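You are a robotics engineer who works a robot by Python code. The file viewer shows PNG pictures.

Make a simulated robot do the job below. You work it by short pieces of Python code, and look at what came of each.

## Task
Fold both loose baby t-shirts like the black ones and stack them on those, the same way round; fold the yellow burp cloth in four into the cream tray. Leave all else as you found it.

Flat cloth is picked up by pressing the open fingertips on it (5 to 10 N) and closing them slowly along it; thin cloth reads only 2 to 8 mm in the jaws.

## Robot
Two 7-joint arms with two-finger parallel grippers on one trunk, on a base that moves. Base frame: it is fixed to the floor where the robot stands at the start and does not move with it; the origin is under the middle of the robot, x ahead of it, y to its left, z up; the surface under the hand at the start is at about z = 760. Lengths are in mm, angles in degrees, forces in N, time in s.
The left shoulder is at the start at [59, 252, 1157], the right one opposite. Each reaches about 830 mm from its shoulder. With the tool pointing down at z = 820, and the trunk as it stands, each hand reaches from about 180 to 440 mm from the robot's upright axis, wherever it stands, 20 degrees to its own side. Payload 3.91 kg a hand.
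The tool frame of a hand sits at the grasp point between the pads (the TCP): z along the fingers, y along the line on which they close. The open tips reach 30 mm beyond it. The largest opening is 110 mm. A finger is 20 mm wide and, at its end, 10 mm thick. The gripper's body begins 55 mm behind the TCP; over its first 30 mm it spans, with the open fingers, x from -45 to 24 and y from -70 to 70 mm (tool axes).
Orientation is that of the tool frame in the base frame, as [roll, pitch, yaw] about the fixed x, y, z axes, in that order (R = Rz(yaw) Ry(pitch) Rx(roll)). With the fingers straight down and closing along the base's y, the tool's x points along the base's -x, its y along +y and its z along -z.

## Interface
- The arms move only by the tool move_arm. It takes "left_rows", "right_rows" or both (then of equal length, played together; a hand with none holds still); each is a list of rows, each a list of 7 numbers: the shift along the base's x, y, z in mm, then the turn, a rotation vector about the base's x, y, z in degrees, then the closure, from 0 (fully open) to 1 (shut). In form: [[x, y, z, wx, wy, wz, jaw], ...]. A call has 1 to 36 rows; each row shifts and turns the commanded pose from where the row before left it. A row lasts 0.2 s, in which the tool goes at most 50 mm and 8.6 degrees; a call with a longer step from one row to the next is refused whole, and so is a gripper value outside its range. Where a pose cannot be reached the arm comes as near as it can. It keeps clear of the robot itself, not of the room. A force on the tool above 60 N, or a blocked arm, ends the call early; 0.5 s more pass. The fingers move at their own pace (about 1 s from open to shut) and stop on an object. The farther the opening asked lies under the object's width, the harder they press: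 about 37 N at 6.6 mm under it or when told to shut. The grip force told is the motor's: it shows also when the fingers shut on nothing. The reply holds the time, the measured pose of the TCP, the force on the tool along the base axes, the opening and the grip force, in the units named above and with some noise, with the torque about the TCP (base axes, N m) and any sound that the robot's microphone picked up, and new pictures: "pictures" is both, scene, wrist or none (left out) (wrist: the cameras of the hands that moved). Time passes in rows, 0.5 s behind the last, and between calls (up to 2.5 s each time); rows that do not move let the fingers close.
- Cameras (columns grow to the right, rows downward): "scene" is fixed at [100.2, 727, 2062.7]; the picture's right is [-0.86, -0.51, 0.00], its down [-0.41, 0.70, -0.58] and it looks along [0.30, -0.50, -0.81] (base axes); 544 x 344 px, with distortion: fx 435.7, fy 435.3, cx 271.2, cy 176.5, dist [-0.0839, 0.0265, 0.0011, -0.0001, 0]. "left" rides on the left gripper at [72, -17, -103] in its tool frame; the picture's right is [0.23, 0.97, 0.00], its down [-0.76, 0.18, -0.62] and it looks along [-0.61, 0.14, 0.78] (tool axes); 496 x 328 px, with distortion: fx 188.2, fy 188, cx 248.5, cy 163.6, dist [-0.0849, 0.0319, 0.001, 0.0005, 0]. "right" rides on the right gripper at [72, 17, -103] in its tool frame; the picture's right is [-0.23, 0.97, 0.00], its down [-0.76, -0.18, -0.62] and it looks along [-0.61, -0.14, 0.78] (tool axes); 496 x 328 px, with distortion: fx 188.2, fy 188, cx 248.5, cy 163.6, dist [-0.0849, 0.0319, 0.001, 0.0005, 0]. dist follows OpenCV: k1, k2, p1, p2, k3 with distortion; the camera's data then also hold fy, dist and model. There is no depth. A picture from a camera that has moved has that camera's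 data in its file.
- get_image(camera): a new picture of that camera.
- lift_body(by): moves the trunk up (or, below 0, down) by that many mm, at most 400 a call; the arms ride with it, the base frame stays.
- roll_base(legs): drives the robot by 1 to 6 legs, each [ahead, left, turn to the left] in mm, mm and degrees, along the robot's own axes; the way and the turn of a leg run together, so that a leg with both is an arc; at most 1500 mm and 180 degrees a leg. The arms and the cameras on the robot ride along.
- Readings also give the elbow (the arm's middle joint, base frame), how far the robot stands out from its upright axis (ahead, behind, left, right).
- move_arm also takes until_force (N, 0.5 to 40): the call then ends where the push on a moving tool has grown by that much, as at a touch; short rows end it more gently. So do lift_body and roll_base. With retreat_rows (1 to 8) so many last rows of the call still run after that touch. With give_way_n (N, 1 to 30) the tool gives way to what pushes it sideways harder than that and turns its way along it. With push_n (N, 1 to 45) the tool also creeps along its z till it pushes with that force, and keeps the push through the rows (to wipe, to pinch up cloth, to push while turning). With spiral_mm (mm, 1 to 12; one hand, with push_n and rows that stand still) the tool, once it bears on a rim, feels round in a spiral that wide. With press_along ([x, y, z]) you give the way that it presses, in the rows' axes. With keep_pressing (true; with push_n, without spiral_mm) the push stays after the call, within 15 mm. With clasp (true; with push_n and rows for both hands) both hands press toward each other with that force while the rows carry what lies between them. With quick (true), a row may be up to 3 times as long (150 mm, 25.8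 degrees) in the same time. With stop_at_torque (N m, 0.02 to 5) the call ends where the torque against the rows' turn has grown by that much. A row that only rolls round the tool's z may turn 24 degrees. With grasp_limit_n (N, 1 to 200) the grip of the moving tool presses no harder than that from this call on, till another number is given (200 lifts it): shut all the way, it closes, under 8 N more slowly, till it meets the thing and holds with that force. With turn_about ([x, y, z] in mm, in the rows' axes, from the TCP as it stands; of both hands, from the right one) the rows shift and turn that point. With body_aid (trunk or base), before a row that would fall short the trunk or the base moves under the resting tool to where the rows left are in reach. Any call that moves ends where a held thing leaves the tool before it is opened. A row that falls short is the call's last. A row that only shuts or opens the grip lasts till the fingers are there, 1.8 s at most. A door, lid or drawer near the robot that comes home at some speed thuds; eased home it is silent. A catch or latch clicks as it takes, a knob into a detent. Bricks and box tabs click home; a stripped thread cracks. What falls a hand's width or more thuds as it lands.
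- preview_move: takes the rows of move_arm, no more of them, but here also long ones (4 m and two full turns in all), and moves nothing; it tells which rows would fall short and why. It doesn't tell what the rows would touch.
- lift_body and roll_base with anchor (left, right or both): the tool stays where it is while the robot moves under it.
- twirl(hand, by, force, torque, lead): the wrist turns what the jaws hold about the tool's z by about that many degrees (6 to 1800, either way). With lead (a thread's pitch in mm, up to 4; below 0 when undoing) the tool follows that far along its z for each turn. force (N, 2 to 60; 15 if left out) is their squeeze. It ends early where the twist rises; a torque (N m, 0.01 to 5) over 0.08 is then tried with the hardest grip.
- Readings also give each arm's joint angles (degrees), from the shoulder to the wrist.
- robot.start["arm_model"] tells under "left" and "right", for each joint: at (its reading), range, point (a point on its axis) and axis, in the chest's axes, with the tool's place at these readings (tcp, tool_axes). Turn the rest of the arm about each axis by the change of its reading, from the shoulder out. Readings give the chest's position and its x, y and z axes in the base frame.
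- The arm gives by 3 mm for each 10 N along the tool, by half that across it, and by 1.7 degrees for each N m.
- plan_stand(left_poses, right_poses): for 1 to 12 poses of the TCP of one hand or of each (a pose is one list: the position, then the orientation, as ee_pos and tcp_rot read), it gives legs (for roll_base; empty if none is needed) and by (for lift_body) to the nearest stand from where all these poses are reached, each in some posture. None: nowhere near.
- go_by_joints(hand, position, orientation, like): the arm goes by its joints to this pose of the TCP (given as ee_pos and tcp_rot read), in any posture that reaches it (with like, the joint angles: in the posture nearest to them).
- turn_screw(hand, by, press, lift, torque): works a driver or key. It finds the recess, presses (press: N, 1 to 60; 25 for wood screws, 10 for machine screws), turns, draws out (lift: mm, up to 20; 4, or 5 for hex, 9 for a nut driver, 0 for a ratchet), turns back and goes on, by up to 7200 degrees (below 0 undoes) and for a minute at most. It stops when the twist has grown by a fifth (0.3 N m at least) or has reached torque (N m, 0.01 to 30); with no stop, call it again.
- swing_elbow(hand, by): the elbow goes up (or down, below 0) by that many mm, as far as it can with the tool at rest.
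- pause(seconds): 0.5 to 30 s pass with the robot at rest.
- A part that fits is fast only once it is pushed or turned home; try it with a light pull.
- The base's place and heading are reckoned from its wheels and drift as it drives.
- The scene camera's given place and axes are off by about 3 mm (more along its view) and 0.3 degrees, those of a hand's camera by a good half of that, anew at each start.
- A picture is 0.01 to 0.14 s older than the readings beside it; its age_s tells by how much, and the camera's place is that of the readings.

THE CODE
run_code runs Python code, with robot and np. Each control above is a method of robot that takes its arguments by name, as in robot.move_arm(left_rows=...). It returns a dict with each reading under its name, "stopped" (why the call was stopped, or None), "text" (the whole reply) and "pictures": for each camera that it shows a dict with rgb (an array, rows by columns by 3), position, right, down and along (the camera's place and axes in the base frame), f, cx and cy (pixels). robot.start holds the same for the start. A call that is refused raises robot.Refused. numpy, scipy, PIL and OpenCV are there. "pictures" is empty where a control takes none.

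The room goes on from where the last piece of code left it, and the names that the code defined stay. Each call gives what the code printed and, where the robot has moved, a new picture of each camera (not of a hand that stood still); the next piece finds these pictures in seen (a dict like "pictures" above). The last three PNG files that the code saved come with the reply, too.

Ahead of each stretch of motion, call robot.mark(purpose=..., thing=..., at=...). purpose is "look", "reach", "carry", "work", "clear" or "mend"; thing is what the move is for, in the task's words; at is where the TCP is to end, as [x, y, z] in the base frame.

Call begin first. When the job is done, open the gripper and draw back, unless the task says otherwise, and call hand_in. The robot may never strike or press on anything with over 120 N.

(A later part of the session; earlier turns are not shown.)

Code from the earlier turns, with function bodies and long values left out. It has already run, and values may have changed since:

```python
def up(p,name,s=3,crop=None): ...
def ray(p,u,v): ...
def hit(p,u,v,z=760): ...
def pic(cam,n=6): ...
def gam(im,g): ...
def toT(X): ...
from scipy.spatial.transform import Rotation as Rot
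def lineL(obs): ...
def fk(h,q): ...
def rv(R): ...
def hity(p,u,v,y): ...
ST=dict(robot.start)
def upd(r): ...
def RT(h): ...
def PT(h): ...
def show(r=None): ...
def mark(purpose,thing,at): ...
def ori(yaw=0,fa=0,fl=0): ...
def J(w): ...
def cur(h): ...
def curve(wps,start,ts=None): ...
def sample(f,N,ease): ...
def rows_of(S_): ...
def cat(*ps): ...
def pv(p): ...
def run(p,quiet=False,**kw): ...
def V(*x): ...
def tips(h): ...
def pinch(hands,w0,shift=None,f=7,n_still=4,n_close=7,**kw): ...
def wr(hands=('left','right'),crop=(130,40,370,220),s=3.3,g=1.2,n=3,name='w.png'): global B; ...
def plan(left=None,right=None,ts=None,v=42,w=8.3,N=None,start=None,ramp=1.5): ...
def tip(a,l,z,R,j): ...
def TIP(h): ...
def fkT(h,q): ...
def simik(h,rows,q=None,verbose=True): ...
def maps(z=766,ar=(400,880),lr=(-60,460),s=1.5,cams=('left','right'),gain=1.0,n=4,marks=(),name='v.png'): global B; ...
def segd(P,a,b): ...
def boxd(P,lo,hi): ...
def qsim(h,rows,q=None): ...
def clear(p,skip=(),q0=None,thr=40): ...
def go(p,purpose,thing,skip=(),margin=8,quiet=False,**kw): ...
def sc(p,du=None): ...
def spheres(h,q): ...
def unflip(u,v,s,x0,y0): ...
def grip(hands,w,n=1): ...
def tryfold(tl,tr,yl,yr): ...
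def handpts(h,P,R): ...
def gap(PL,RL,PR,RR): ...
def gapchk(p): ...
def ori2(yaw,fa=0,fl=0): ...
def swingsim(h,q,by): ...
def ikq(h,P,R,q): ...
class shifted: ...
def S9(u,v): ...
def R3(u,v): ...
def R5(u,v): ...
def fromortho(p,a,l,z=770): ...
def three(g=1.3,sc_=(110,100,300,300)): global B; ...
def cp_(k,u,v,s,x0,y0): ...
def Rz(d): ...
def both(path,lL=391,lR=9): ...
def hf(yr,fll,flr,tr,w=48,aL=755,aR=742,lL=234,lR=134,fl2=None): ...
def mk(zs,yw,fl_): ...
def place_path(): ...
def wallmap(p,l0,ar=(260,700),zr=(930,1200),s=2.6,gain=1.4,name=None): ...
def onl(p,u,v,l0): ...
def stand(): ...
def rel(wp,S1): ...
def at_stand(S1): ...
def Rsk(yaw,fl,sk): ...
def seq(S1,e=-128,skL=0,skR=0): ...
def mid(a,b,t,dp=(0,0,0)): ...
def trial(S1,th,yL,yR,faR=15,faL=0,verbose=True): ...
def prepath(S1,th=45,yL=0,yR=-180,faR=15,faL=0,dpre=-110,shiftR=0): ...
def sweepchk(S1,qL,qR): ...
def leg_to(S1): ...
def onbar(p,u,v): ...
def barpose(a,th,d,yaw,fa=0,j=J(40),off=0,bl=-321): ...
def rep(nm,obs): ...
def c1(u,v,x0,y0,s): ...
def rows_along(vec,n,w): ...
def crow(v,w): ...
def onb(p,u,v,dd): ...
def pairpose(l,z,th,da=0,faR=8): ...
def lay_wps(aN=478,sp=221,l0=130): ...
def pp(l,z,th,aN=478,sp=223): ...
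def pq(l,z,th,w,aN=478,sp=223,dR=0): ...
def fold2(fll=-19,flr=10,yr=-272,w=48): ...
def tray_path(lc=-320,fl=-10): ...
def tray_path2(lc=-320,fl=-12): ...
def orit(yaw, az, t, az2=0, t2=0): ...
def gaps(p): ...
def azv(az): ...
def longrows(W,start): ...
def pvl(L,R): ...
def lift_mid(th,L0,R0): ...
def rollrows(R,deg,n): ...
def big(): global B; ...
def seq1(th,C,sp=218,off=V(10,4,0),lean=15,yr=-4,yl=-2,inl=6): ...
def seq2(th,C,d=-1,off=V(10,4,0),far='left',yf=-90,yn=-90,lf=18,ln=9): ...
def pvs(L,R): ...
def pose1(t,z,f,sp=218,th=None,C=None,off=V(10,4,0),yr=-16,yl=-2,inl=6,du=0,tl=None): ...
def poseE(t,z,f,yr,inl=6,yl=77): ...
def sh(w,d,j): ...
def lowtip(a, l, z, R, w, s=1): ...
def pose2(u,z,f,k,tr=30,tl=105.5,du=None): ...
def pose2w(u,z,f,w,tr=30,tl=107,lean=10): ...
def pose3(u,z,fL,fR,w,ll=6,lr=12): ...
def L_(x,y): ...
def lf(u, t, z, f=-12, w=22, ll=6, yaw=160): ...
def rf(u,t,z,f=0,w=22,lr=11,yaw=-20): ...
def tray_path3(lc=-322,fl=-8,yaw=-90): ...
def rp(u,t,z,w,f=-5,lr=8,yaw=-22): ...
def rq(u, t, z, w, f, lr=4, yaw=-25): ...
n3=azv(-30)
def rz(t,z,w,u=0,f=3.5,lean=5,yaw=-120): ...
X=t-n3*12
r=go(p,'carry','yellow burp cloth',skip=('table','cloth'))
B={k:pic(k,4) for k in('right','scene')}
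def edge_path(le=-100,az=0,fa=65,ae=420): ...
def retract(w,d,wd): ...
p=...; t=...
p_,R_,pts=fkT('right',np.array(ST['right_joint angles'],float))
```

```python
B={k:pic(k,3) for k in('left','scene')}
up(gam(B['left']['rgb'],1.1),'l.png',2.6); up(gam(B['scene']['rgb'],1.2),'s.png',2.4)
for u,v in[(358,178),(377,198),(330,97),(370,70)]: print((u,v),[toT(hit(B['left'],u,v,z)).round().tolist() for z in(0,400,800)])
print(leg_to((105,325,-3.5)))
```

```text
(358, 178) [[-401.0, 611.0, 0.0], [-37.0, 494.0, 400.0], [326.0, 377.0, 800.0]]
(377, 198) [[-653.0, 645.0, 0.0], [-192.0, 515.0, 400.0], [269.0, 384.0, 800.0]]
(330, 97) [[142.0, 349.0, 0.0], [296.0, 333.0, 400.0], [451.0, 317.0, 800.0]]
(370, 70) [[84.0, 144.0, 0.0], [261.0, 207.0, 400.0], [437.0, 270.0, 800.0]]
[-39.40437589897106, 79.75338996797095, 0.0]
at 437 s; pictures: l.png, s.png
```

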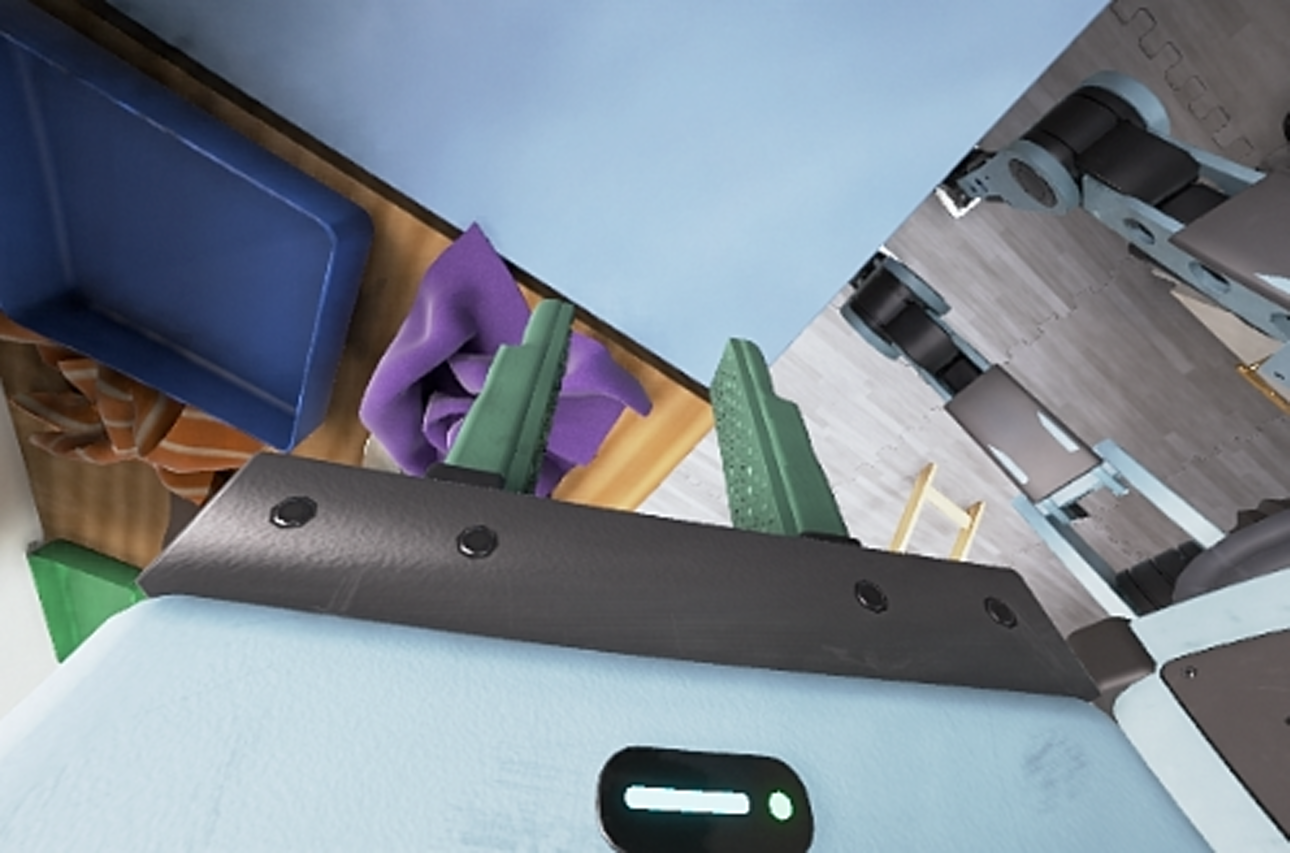

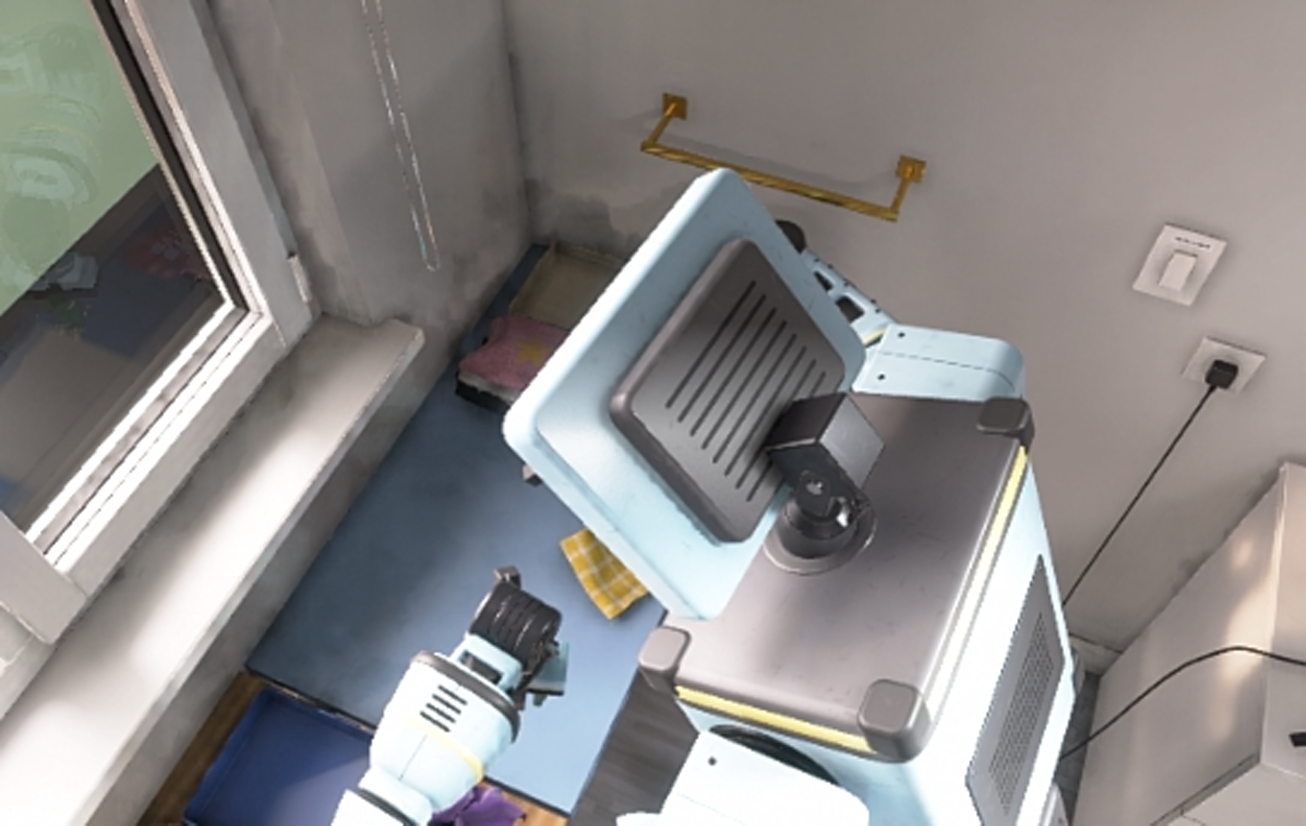

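```python
mark('carry','yellow burp cloth',PT('right'))
r=upd(robot.roll_base(legs=[leg_to((105,325,-3.5))],anchor='right')); show(r); print(stand())
B={k:pic(k,3) for k in('right',)}; up(gam(B['right']['rgb'],0.9),'r.png',4,crop=(100,10,350,200))
for le,az,fa in[(-20,0,65),(-60,0,65),(-20,15,65),(-60,15,65),(-100,0,65),(-60,0,75)]:
    W=edge_path(le,az,fa)
    p=plan(right=W,v=35); print('==',le,az,fa); pv(p); clear(p,('table','cloth'),thr=50)
```

```text
left P [480.2 451.1 929.6] z [ 0.14  0.   -0.99] y [-0.93 -0.35 -0.13] F [-0.   0.7  0. ] w 44.4 g 0.0 elb [ 454.  760. 1124.] q [ 107.   42.  -91.  134. -106.   91.   26.]
right P [544.   71.4 834.1] z [-0.08  0.14 -0.99] y [ 0.83 -0.54 -0.15] F [-0.2 -0.1 -0.2] w 1.9 g 37.0 elb [ 357. -180. 1089.] q [ 98.  50. -92. 106. -96.  75.  -5.]
t 439.3 base [60.9, 333.6, 4.1] chest [ 145.  323. 1167.]
  > stops so far: 1
(np.float64(104.48575819109493), np.float64(322.61509006125556), -3.5)
== -20 0 65
23 rows: every row is in reach
  right {'rail': (31, 'elbow', 14), 'stack': (17, 'cam', 9)} elbow [ 153. -248. 1058.] q [  37.   77.  -88.  131. -238.   65.  208.]
== -60 0 65
23 rows: every row is in reach
  right {'rail': (30, 'elbow', 14), 'stack': (15, 'cam', 9)} elbow [ 151. -256. 1089.] q [  45.   82.  -96.  128. -241.   62.  216.]
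== -20 15 65
21 rows: every row is in reach
  right {'rail': (31, 'elbow', 13), 'stack': (17, 'cam', 9)} elbow [ 146. -257. 1094.] q [  39.   84.  -88.  127. -251.   48.  218.]
== -60 15 65
21 rows: every row is in reach
  right {'rail': (29, 'elbow', 13), 'stack': (16, 'cam', 9)} elbow [ 145. -261. 1118.] q [  63.   87. -112.  123. -258.   47.  228.]
== -100 0 65
23 rows: every row is in reach
  right {'rail': (28, 'elbow', 13), 'stack': (15, 'cam', 9)} elbow [ 146. -261. 1114.] q [  58.   87. -108.  125. -245.   58.  225.]
== -60 0 75
24 rows: every row is in reach
  right {'rail': (29, 'elbow', 13), 'stack': (15, 'cam', 9)} elbow [ 154. -250. 1063.] q [  42.   78.  -96.  122. -253.   70.  223.]
at 439 s; pictures: scene, left, r.png
```

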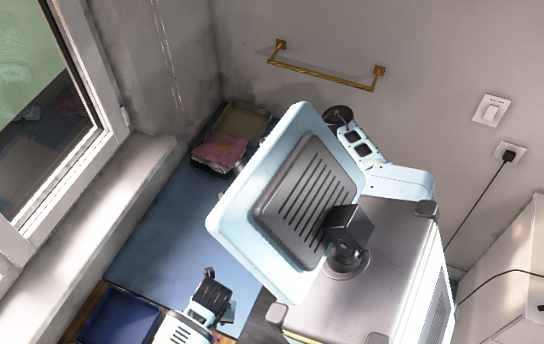

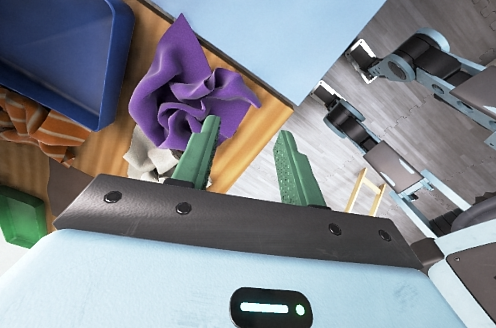

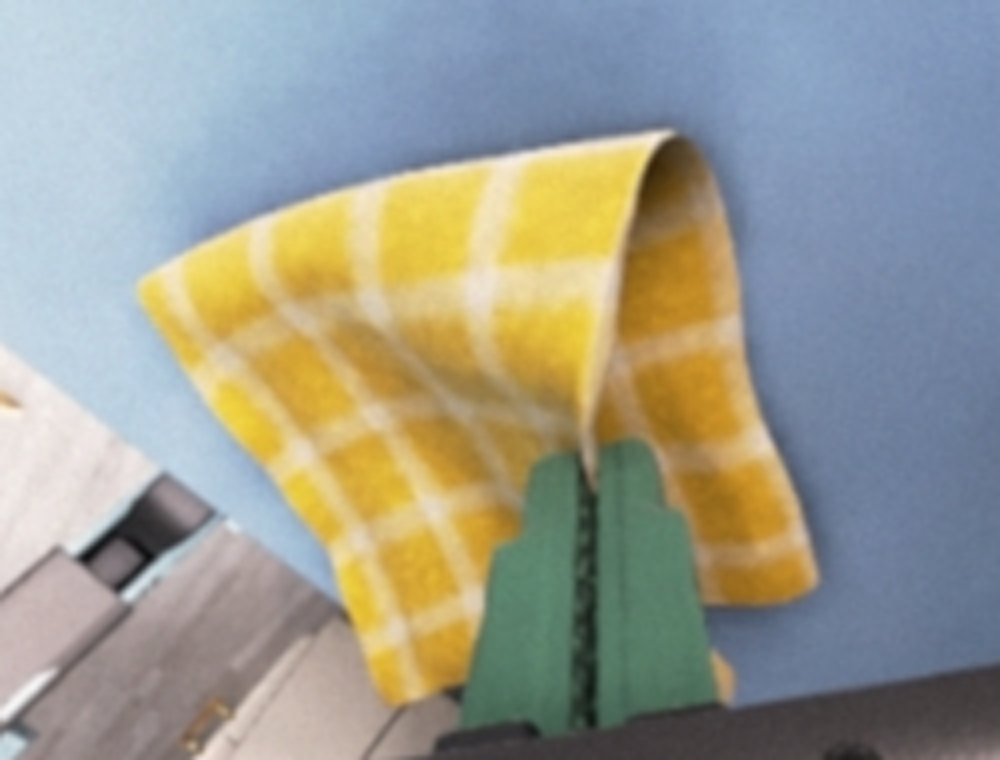

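```python
pts=np.array([(543,76),(557,62),(567,30),(557,-6),(522,-32),(472,-40),(421,-40)],float)
d=np.r_[0,np.cumsum(np.linalg.norm(np.diff(pts,axis=0),axis=1))]
from scipy.interpolate import CubicSpline
cs=CubicSpline(d,pts); ss=np.linspace(0,d[-1],200); Q=cs(ss)
tail=Q[0]+50*azv(148)[:2]; angs=[]
for q in Q:
    v=tail-q; tail=q+50*v/np.linalg.norm(v); angs.append(np.degrees(np.arctan2(v[1],v[0])))
print([(round(s),round(np.interp(s,ss,angs))) for s in d])
azs=[146,138,108,74,42,16,2]; fs=[8,10,14,20,30,46,65]; zs=[0,777,773,773,774,773,768]
EW=[tip(pts[i][0],pts[i][1],zs[i],orit(azs[i]-270,azs[i],fs[i]),1) for i in range(1,7)]
p=plan(right=EW,v=24); pv(p); clear(p,('cloth',),thr=50)
p=plan(right=EW[:4],v=24)
r=go(p,'carry','yellow burp cloth',skip=('table','cloth'))
if r:
    maps(z=765,ar=(410,690),lr=(-130,150),s=3,cams=('right',),n=4)
    up(gam(B['right']['rgb'],0.9),'r.png',4,crop=(60,0,360,200))
```

```text
[(0, 148), (20, 144), (53, 126), (91, 99), (134, 64), (185, 29), (236, 11)]
21 rows: every row is in reach
  right {'rail': (29, 'elbow', 12), 'table': (38, 'body', 16), 'stack': (26, 'cam', 8)} elbow [ 151. -254. 1079.] q [  41.   81.  -91.  129. -241.   61.  213.]
15 rows: every row is in reach
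  right {'rail': (29, 'elbow', 12), 'stack': (25, 'cam', 8)} elbow [ 208. -254. 1105.] q [  80.   78.  -88.  116. -108.   35.   84.]
left P [480.  451.5 929.6] z [ 0.14  0.   -0.99] y [-0.93 -0.35 -0.13] F [ 0.   1.  -0.3] w 44.4 g 0.0 elb [ 454.  760. 1123.] q [ 107.   42.  -91.  134. -106.   91.   26.]
right P [510.4 -41.3 800.1] z [ 0.37  0.34 -0.87] y [-0.64 -0.58 -0.5 ] F [0.4 0.  0.1] w 1.9 g 37.6 elb [ 207. -254. 1104.] q [  79.   78.  -87.  116. -108.   35.   84.]
t 442.8 base [60.8, 333.7, 4.1] chest [ 145.  323. 1166.]
  > right joints allow a turn about the tool's z of: [90.0, -260.0]
  > stops so far: 1
at 443 s; pictures: scene, right, v.png, r.png
```

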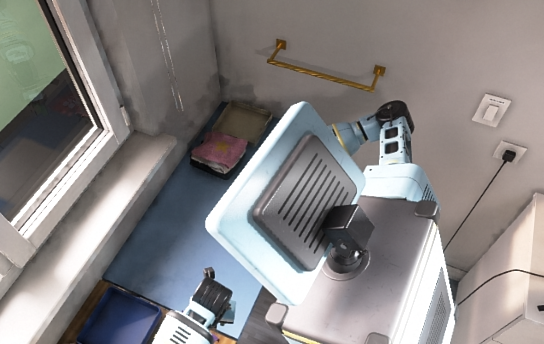

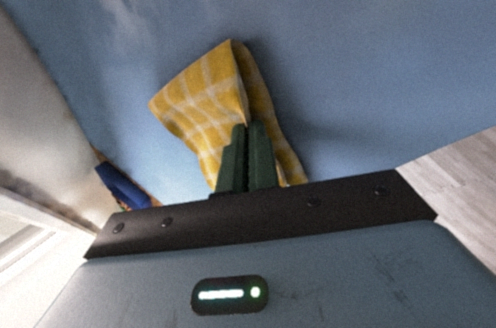

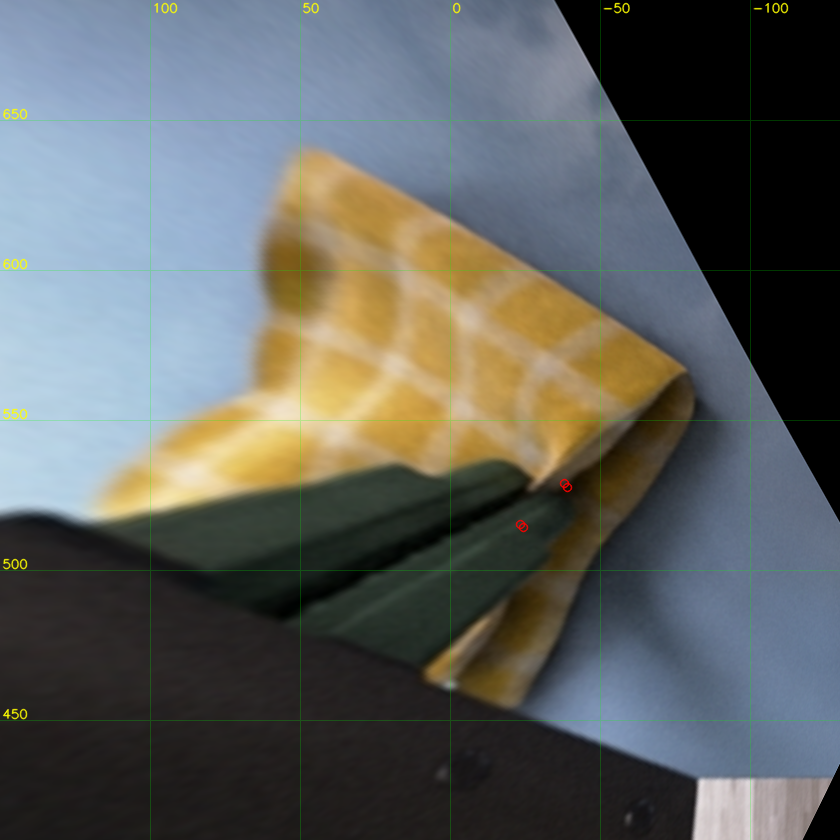

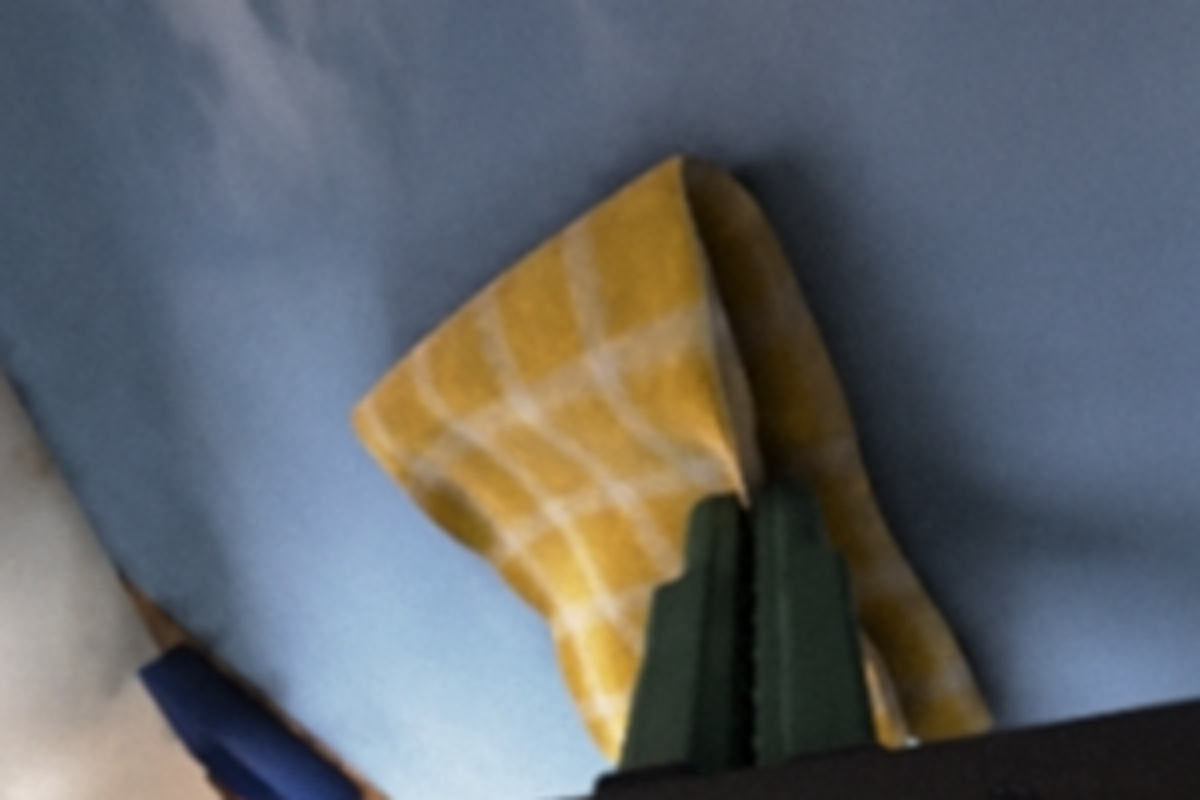

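```python
EW=[tip(474,-40,774,orit(14-270,14,45),1),tip(438,-36,773,orit(2-270,2,57),1),tip(410,-32,771,orit(-2-270,-2,66),1)]
p=plan(right=EW,v=18,w=6)
r=go(p,'carry','yellow burp cloth',skip=('cloth',))
if r:
    maps(z=763,ar=(340,600),lr=(-150,110),s=3,cams=('right',),n=4)
    up(gam(B['right']['rgb'],1.1),'r.png',4,crop=(60,0,360,200))
    print(toT(B['right']['position']).round())
```

```text
12 rows: every row is in reach
  right {} elbow [ 152. -250. 1064.] q [  39.   78.  -92.  131. -240.   68.  211.]
left P [480.  451.3 929.6] z [ 0.14  0.   -0.99] y [-0.93 -0.35 -0.13] F [ 0.2  0.7 -0.2] w 44.4 g 0.1 elb [ 453.  760. 1124.] q [ 107.   42.  -91.  134. -106.   91.   26.]
right P [382.5 -31.5 782.9] z [ 0.91 -0.03 -0.41] y [-0.41  0.02 -0.91] F [ 0.4 -0.5  0. ] w 1.9 g 37.2 elb [-75.  84. 910.] q [ -22.   -2.   20.  131. -128.   26.   47.]
t 448.6 base [60.8, 333.7, 4.1] chest [ 145.  323. 1167.]
  > right joints allow a turn about the tool's z of: [10.0, -260.0]
  > stops so far: 1
[ 278. -100.  809.]
at 449 s; pictures: scene, right, v.png, r.png
```

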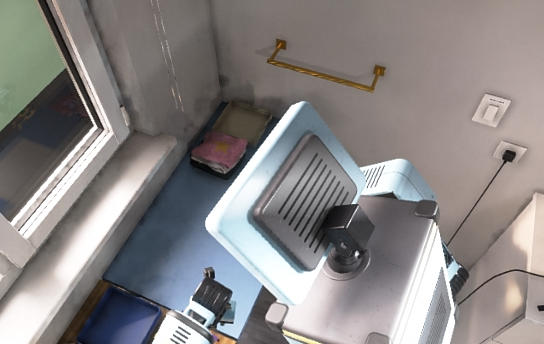

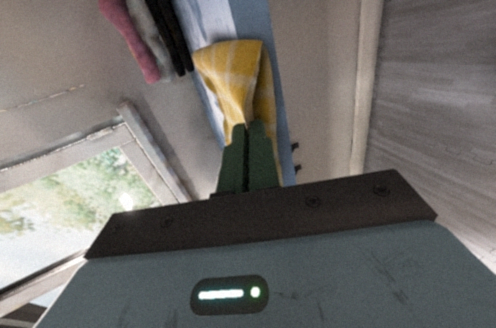

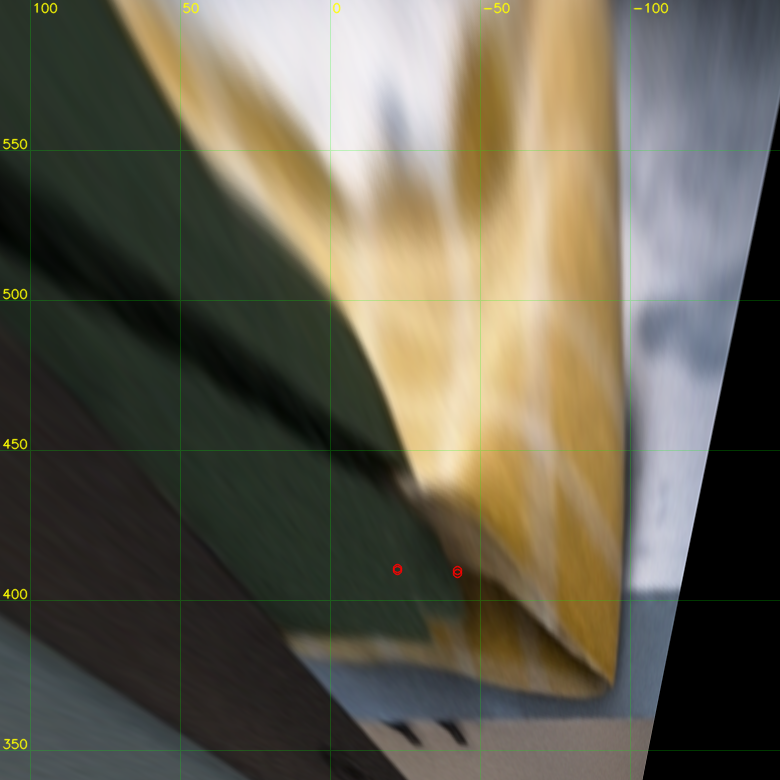

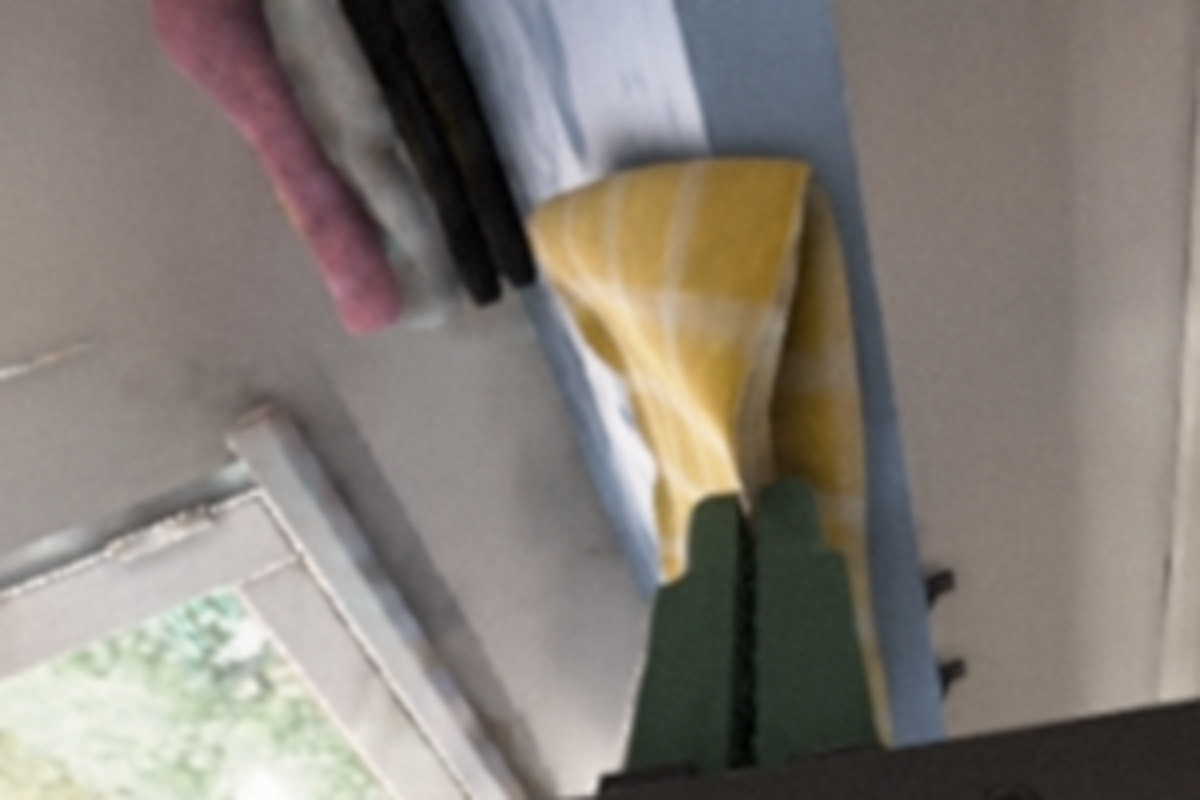

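```python
def hz(a,l,z,f,w,az=-2): return tip(a,l,z,orit(az-270,az,f),J(w))
W=[hz(411,-32,774,66,10),hz(408,-32,777,67,14),hz(394,-32,781,69,14),hz(378,-32,783,72,16),hz(366,-32,780,75,30),hz(362,-32,774,78,50),hz(364,-32,771,79,64)]
p={'right_rows':longrows(W,cur('right'))}
r=go(p,'mend','yellow burp cloth',skip=('cloth',))
if r:
    B={'right':pic('right',8)}
    up(np.rot90(gam(B['right']['rgb'][0:210,130:370],1.2),-1),'r.png',5)
    print(toT(B['right']['position']).round(),np.round(tips('right')))
```

```text
7 rows: every row is in reach
  right {} elbow [-89. -99. 995.] q [ -36.   34.   -2.  123. -114.  -28.   48.]
left P [480.  451.4 929.6] z [ 0.14  0.   -0.99] y [-0.93 -0.35 -0.13] F [ 0.3  0.7 -0.2] w 44.4 g 0.1 elb [ 453.  760. 1124.] q [ 107.   42.  -91.  134. -106.   91.   26.]
right P [334.3 -31.1 776.8] z [ 0.98 -0.03 -0.19] y [-0.19  0.   -0.98] F [ 0.3 -0.1  0.3] w 64.4 g 0.0 elb [-95. -88. 993.] q [ -36.   31.   -1.  123. -118.  -26.   50.]
t 450.4 base [60.8, 333.7, 4.1] chest [ 145.  323. 1167.]
  > right joints allow a turn about the tool's z of: [130.0, -260.0]
  > stops so far: 1
[ 227. -100.  780.] [[370. -22. 803.]
 [370. -42. 803.]
 [358. -22. 739.]
 [357. -42. 739.]]
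at 450 s; pictures: scene, right, r.png
```

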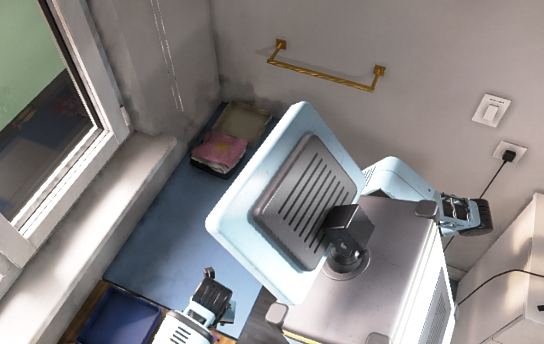

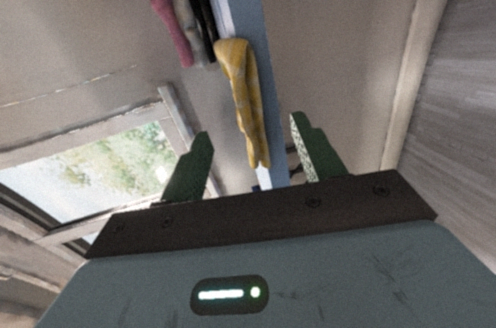

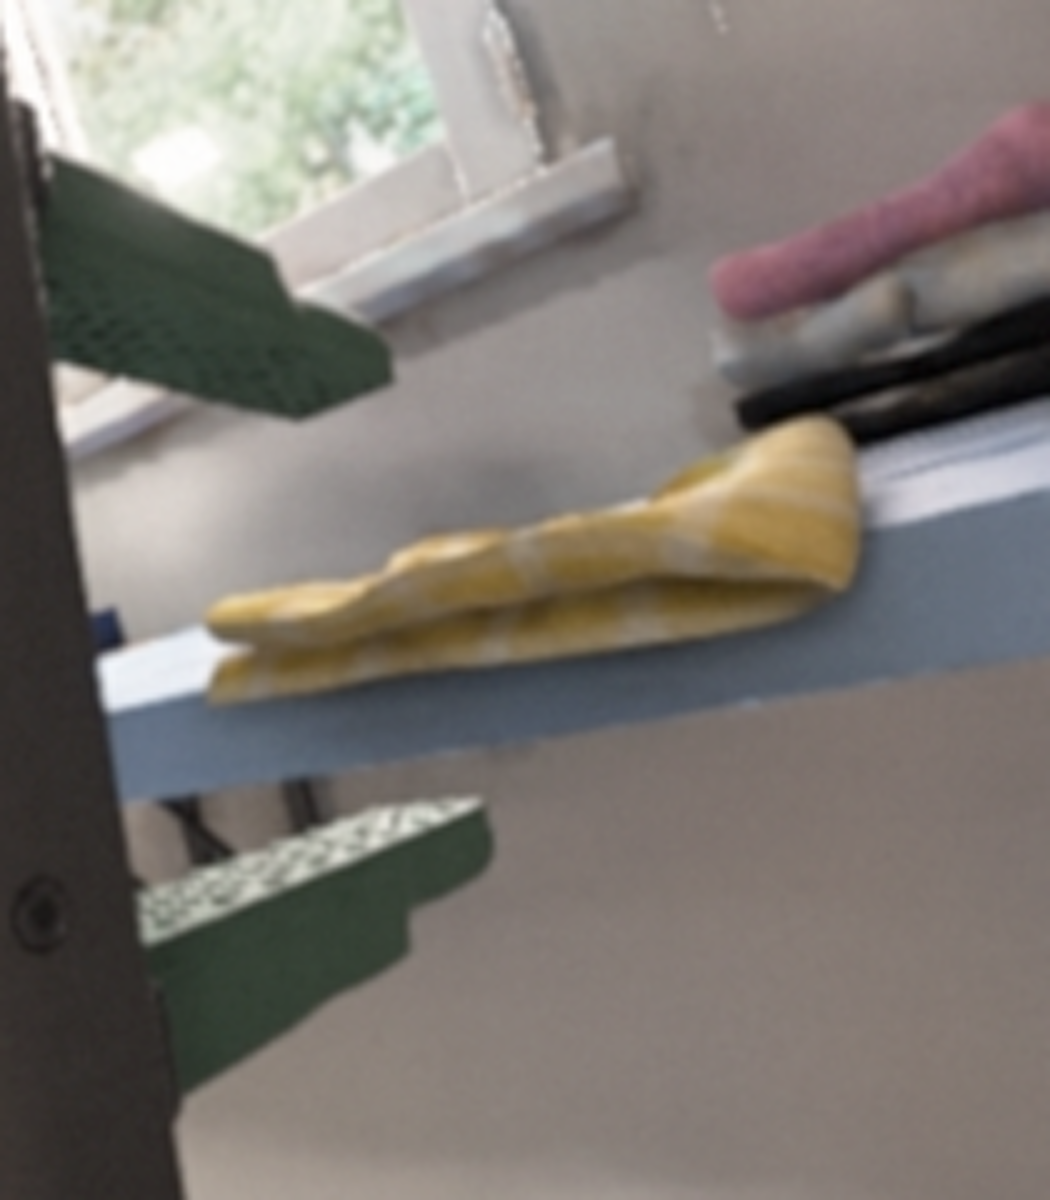

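```python
def rp_(x,y): 
    o,d=ray(B['right'],130+y/5,209-x/5); return toT(o),toT(d)
for nm,pts_,a_prev in[('top',[(1040,490),(110,712)],403),('bot',[(1040,655),(130,800)],360)]:
    for x,y in pts_:
        o,d=rp_(x,y); s1=d[2]/d[0]; s0=(763-809)/(a_prev-278)
        a=(809-278*s0-o[2]+o[0]*s1)/(s1-s0); print(nm,round(a,1),round(o[2]+(a-o[0])*s1,1))
for nm,x,y in[('low front',500,645),('up front',520,575),('closed corner',840,585),('low open end',212,690),('up open end',208,620),('lip',460,535)]:
    o,d=rp_(x,y); print(nm,[(o+d*(a-o[0])/d[0]).round().tolist() for a in(380,390,400)])
```

```text
top 424.8 755.0
top 433.5 751.8
bot 421.8 728.3
bot 426.1 725.9
low front [[380.0, -43.0, 756.0], [390.0, -39.0, 754.0], [400.0, -35.0, 753.0]]
up front [[380.0, -50.0, 767.0], [390.0, -46.0, 766.0], [400.0, -43.0, 765.0]]
closed corner [[380.0, -94.0, 754.0], [390.0, -94.0, 752.0], [400.0, -93.0, 751.0]]
low open end [[380.0, 19.0, 759.0], [390.0, 27.0, 758.0], [400.0, 35.0, 756.0]]
up open end [[380.0, 15.0, 773.0], [390.0, 22.0, 773.0], [400.0, 30.0, 772.0]]
lip [[380.0, -42.0, 776.0], [390.0, -38.0, 775.0], [400.0, -34.0, 775.0]]
at 450 s; pictures: none, as the robot has not moved
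```

```python
W=[hz(378,-33,767,79,60),hz(396,-34,763,79,54),hz(410,-35,760,79,50),hz(416,-35,759.5,79,46),hz(416,-35,759.5,79,30),hz(416,-35,759.5,79,14),hz(416,-35,759.5,79,0),hz(416,-35,759.5,79,0)]
p={'right_rows':longrows(W,cur('right'))}
r=go(p,'reach','yellow burp cloth',skip=('cloth',))
if r and not r.get('stopped'):
    B={'right':pic('right',6)}
    up(np.rot90(gam(B['right']['rgb'][0:210,130:370],1.2),-1),'r0.png',4)
```

```text
8 rows: every row is in reach
  right {} elbow [-69. -69. 946.] q [ -26.   27.    0.  120. -113.  -17.   45.]
left P [480.  451.5 929.6] z [ 0.14  0.   -0.99] y [-0.93 -0.35 -0.13] F [ 0.3  0.6 -0.2] w 44.4 g 0.0 elb [ 453.  760. 1124.] q [ 107.   42.  -91.  134. -106.   91.   26.]
right P [386.9 -34.  766. ] z [ 0.98 -0.04 -0.19] y [-0.19  0.   -0.98] F [ 0.4 -0.3  0.6] w 3.7 g 5.8 elb [-70. -68. 946.] q [ -26.   27.    0.  120. -112.  -17.   44.]
t 457.7 base [60.8, 333.7, 4.1] chest [ 145.  323. 1167.]
  > right joints allow a turn about the tool's z of: [130.0, -260.0]
  > stops so far: 1
at 458 s; pictures: scene, right, r0.png
```

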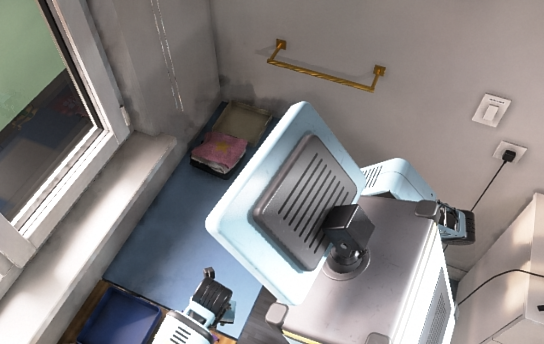

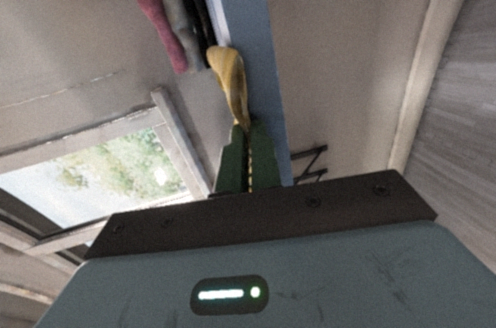

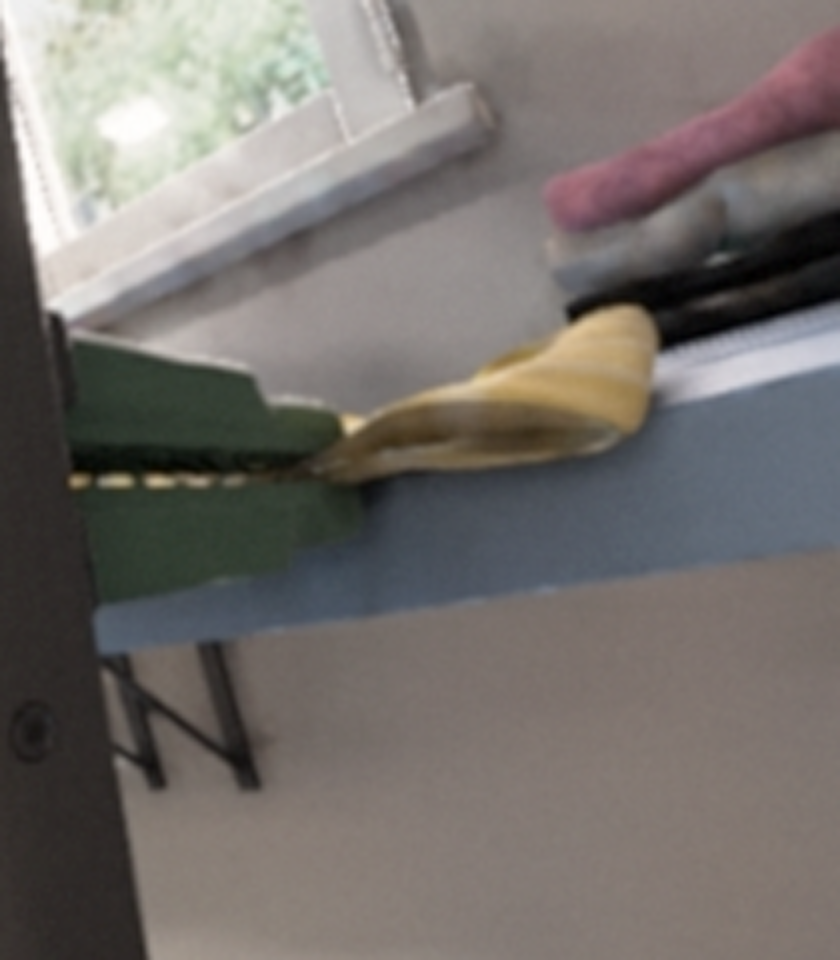

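```python
W=[hz(424,-36,790,77,0),hz(455,-45,845,74,0,az=-3),hz(490,-75,895,72,0,az=-5)]
p=plan(right=W,v=20,w=6)
r=go(p,'carry','yellow burp cloth',skip=('cloth',))
if r:
    B={k:pic(k,1) for k in('right','scene')}
    up(np.rot90(gam(B['right']['rgb'][0:230,130:496],1.2),-1),'r0.png',3.2)
    print(toT(B['right']['position']).round())
```

```text
10 rows: every row is in reach
  right {} elbow [ 36.  89. 844.] q [   1.   -5.   32.  141. -140.   52.   62.]
left P [480.  451.6 929.6] z [ 0.14  0.   -0.99] y [-0.93 -0.35 -0.13] F [-0.1  0.6  0.3] w 44.4 g 0.1 elb [ 454.  760. 1123.] q [ 107.   42.  -91.  134. -106.   91.   26.]
right P [461.6 -72.3 903.9] z [ 0.95 -0.09 -0.31] y [-0.3   0.03 -0.95] F [ 0.1 -0.3 -0.4] w 3.7 g 5.0 elb [ 32.  84. 845.] q [  -0.   -4.   31.  141. -141.   51.   64.]
t 460.2 base [60.8, 333.7, 4.1] chest [ 145.  324. 1166.]
  > right joints allow a turn about the tool's z of: [0.0, -270.0]
  > stops so far: 1
[ 352. -135.  919.]
at 461 s; pictures: scene, right, r0.png
```

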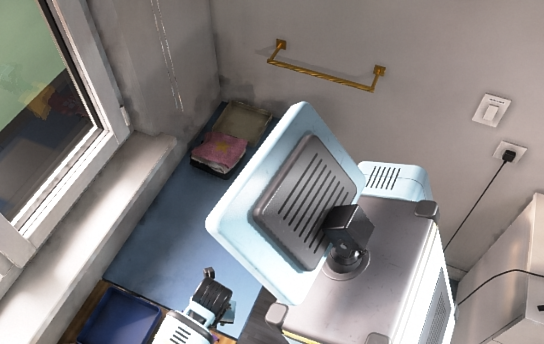

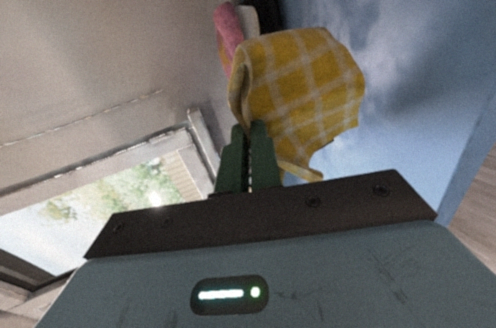

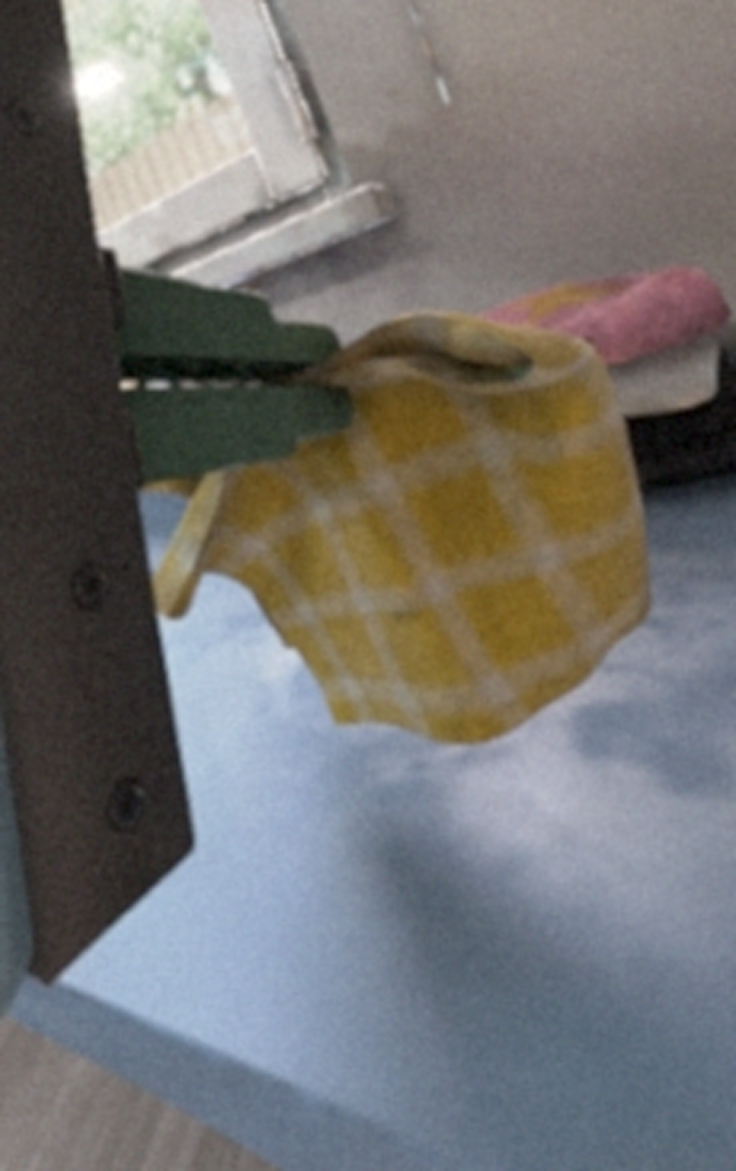

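```python
def tz(a,l,z,f,az=-10,w=0,roll=0):
    R=orit(az-270,az,f); R=R@Rot.from_euler('z',roll,degrees=True).as_matrix(); return tip(a,l,z,R,J(w))
W1=[tz(535,-170,915,68,-8),tz(595,-275,932,65,-10)]
W2=[tz(690,-308,938,63,-10),tz(790,-314,925,60,-10),tz(812,-314,880,56,-10),tz(795,-314,840,50,-10),tz(762,-314,802,42,-10),tz(728,-314,780,35,-10)]
p=plan(right=W1+W2,v=30,w=6); pv(p); clear(p,('cloth',),thr=70)
p=plan(right=W1,v=30,w=6)
r=go(p,'carry','yellow burp cloth',skip=('cloth',))
if r:
    B={k:pic(k,1) for k in('right','scene')}
    up(np.rot90(gam(B['right']['rgb'][0:230,130:496],1.3),-1),'r0.png',3.2)
    up(gam(B['scene']['rgb'],1.5),'s.png',8,crop=(180,70,330,190))
    print(toT(B['right']['position']).round())
```

```text
22 rows: every row is in reach
  right {'rail': (45, 'wrist', 14), 'rwall': (23, 'cam', 22), 'table': (47, 'body', 22), 'stack': (44, 'body', 19), 'tray': (16, 'body', 20)} elbow [ 346. -122.  971.] q [  67.   32.    9.   44. -150.   61.   65.]
9 rows: every row is in reach
  right {} elbow [180. -90. 867.] q [  28.   25.   38.  109. -136.   65.   70.]
left P [479.9 451.5 929.6] z [ 0.14  0.   -0.99] y [-0.93 -0.35 -0.13] F [ 0.1  0.6 -0.1] w 44.4 g 0.0 elb [ 453.  760. 1124.] q [ 107.   42.  -91.  134. -106.   91.   26.]
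right P [ 568.3 -270.6  945.1] z [ 0.89 -0.15 -0.42] y [-0.42  0.07 -0.91] F [-0.  -0.2 -0.4] w 3.7 g 5.6 elb [179. -92. 868.] q [  28.   26.   38.  109. -136.   64.   70.]
t 463.7 base [60.8, 333.7, 4.1] chest [ 145.  323. 1167.]
  > right joints allow a turn about the tool's z of: [150.0, -330.0]
  > stops so far: 1
[ 457. -325.  973.]
at 464 s; pictures: scene, right, r0.png, s.png
```

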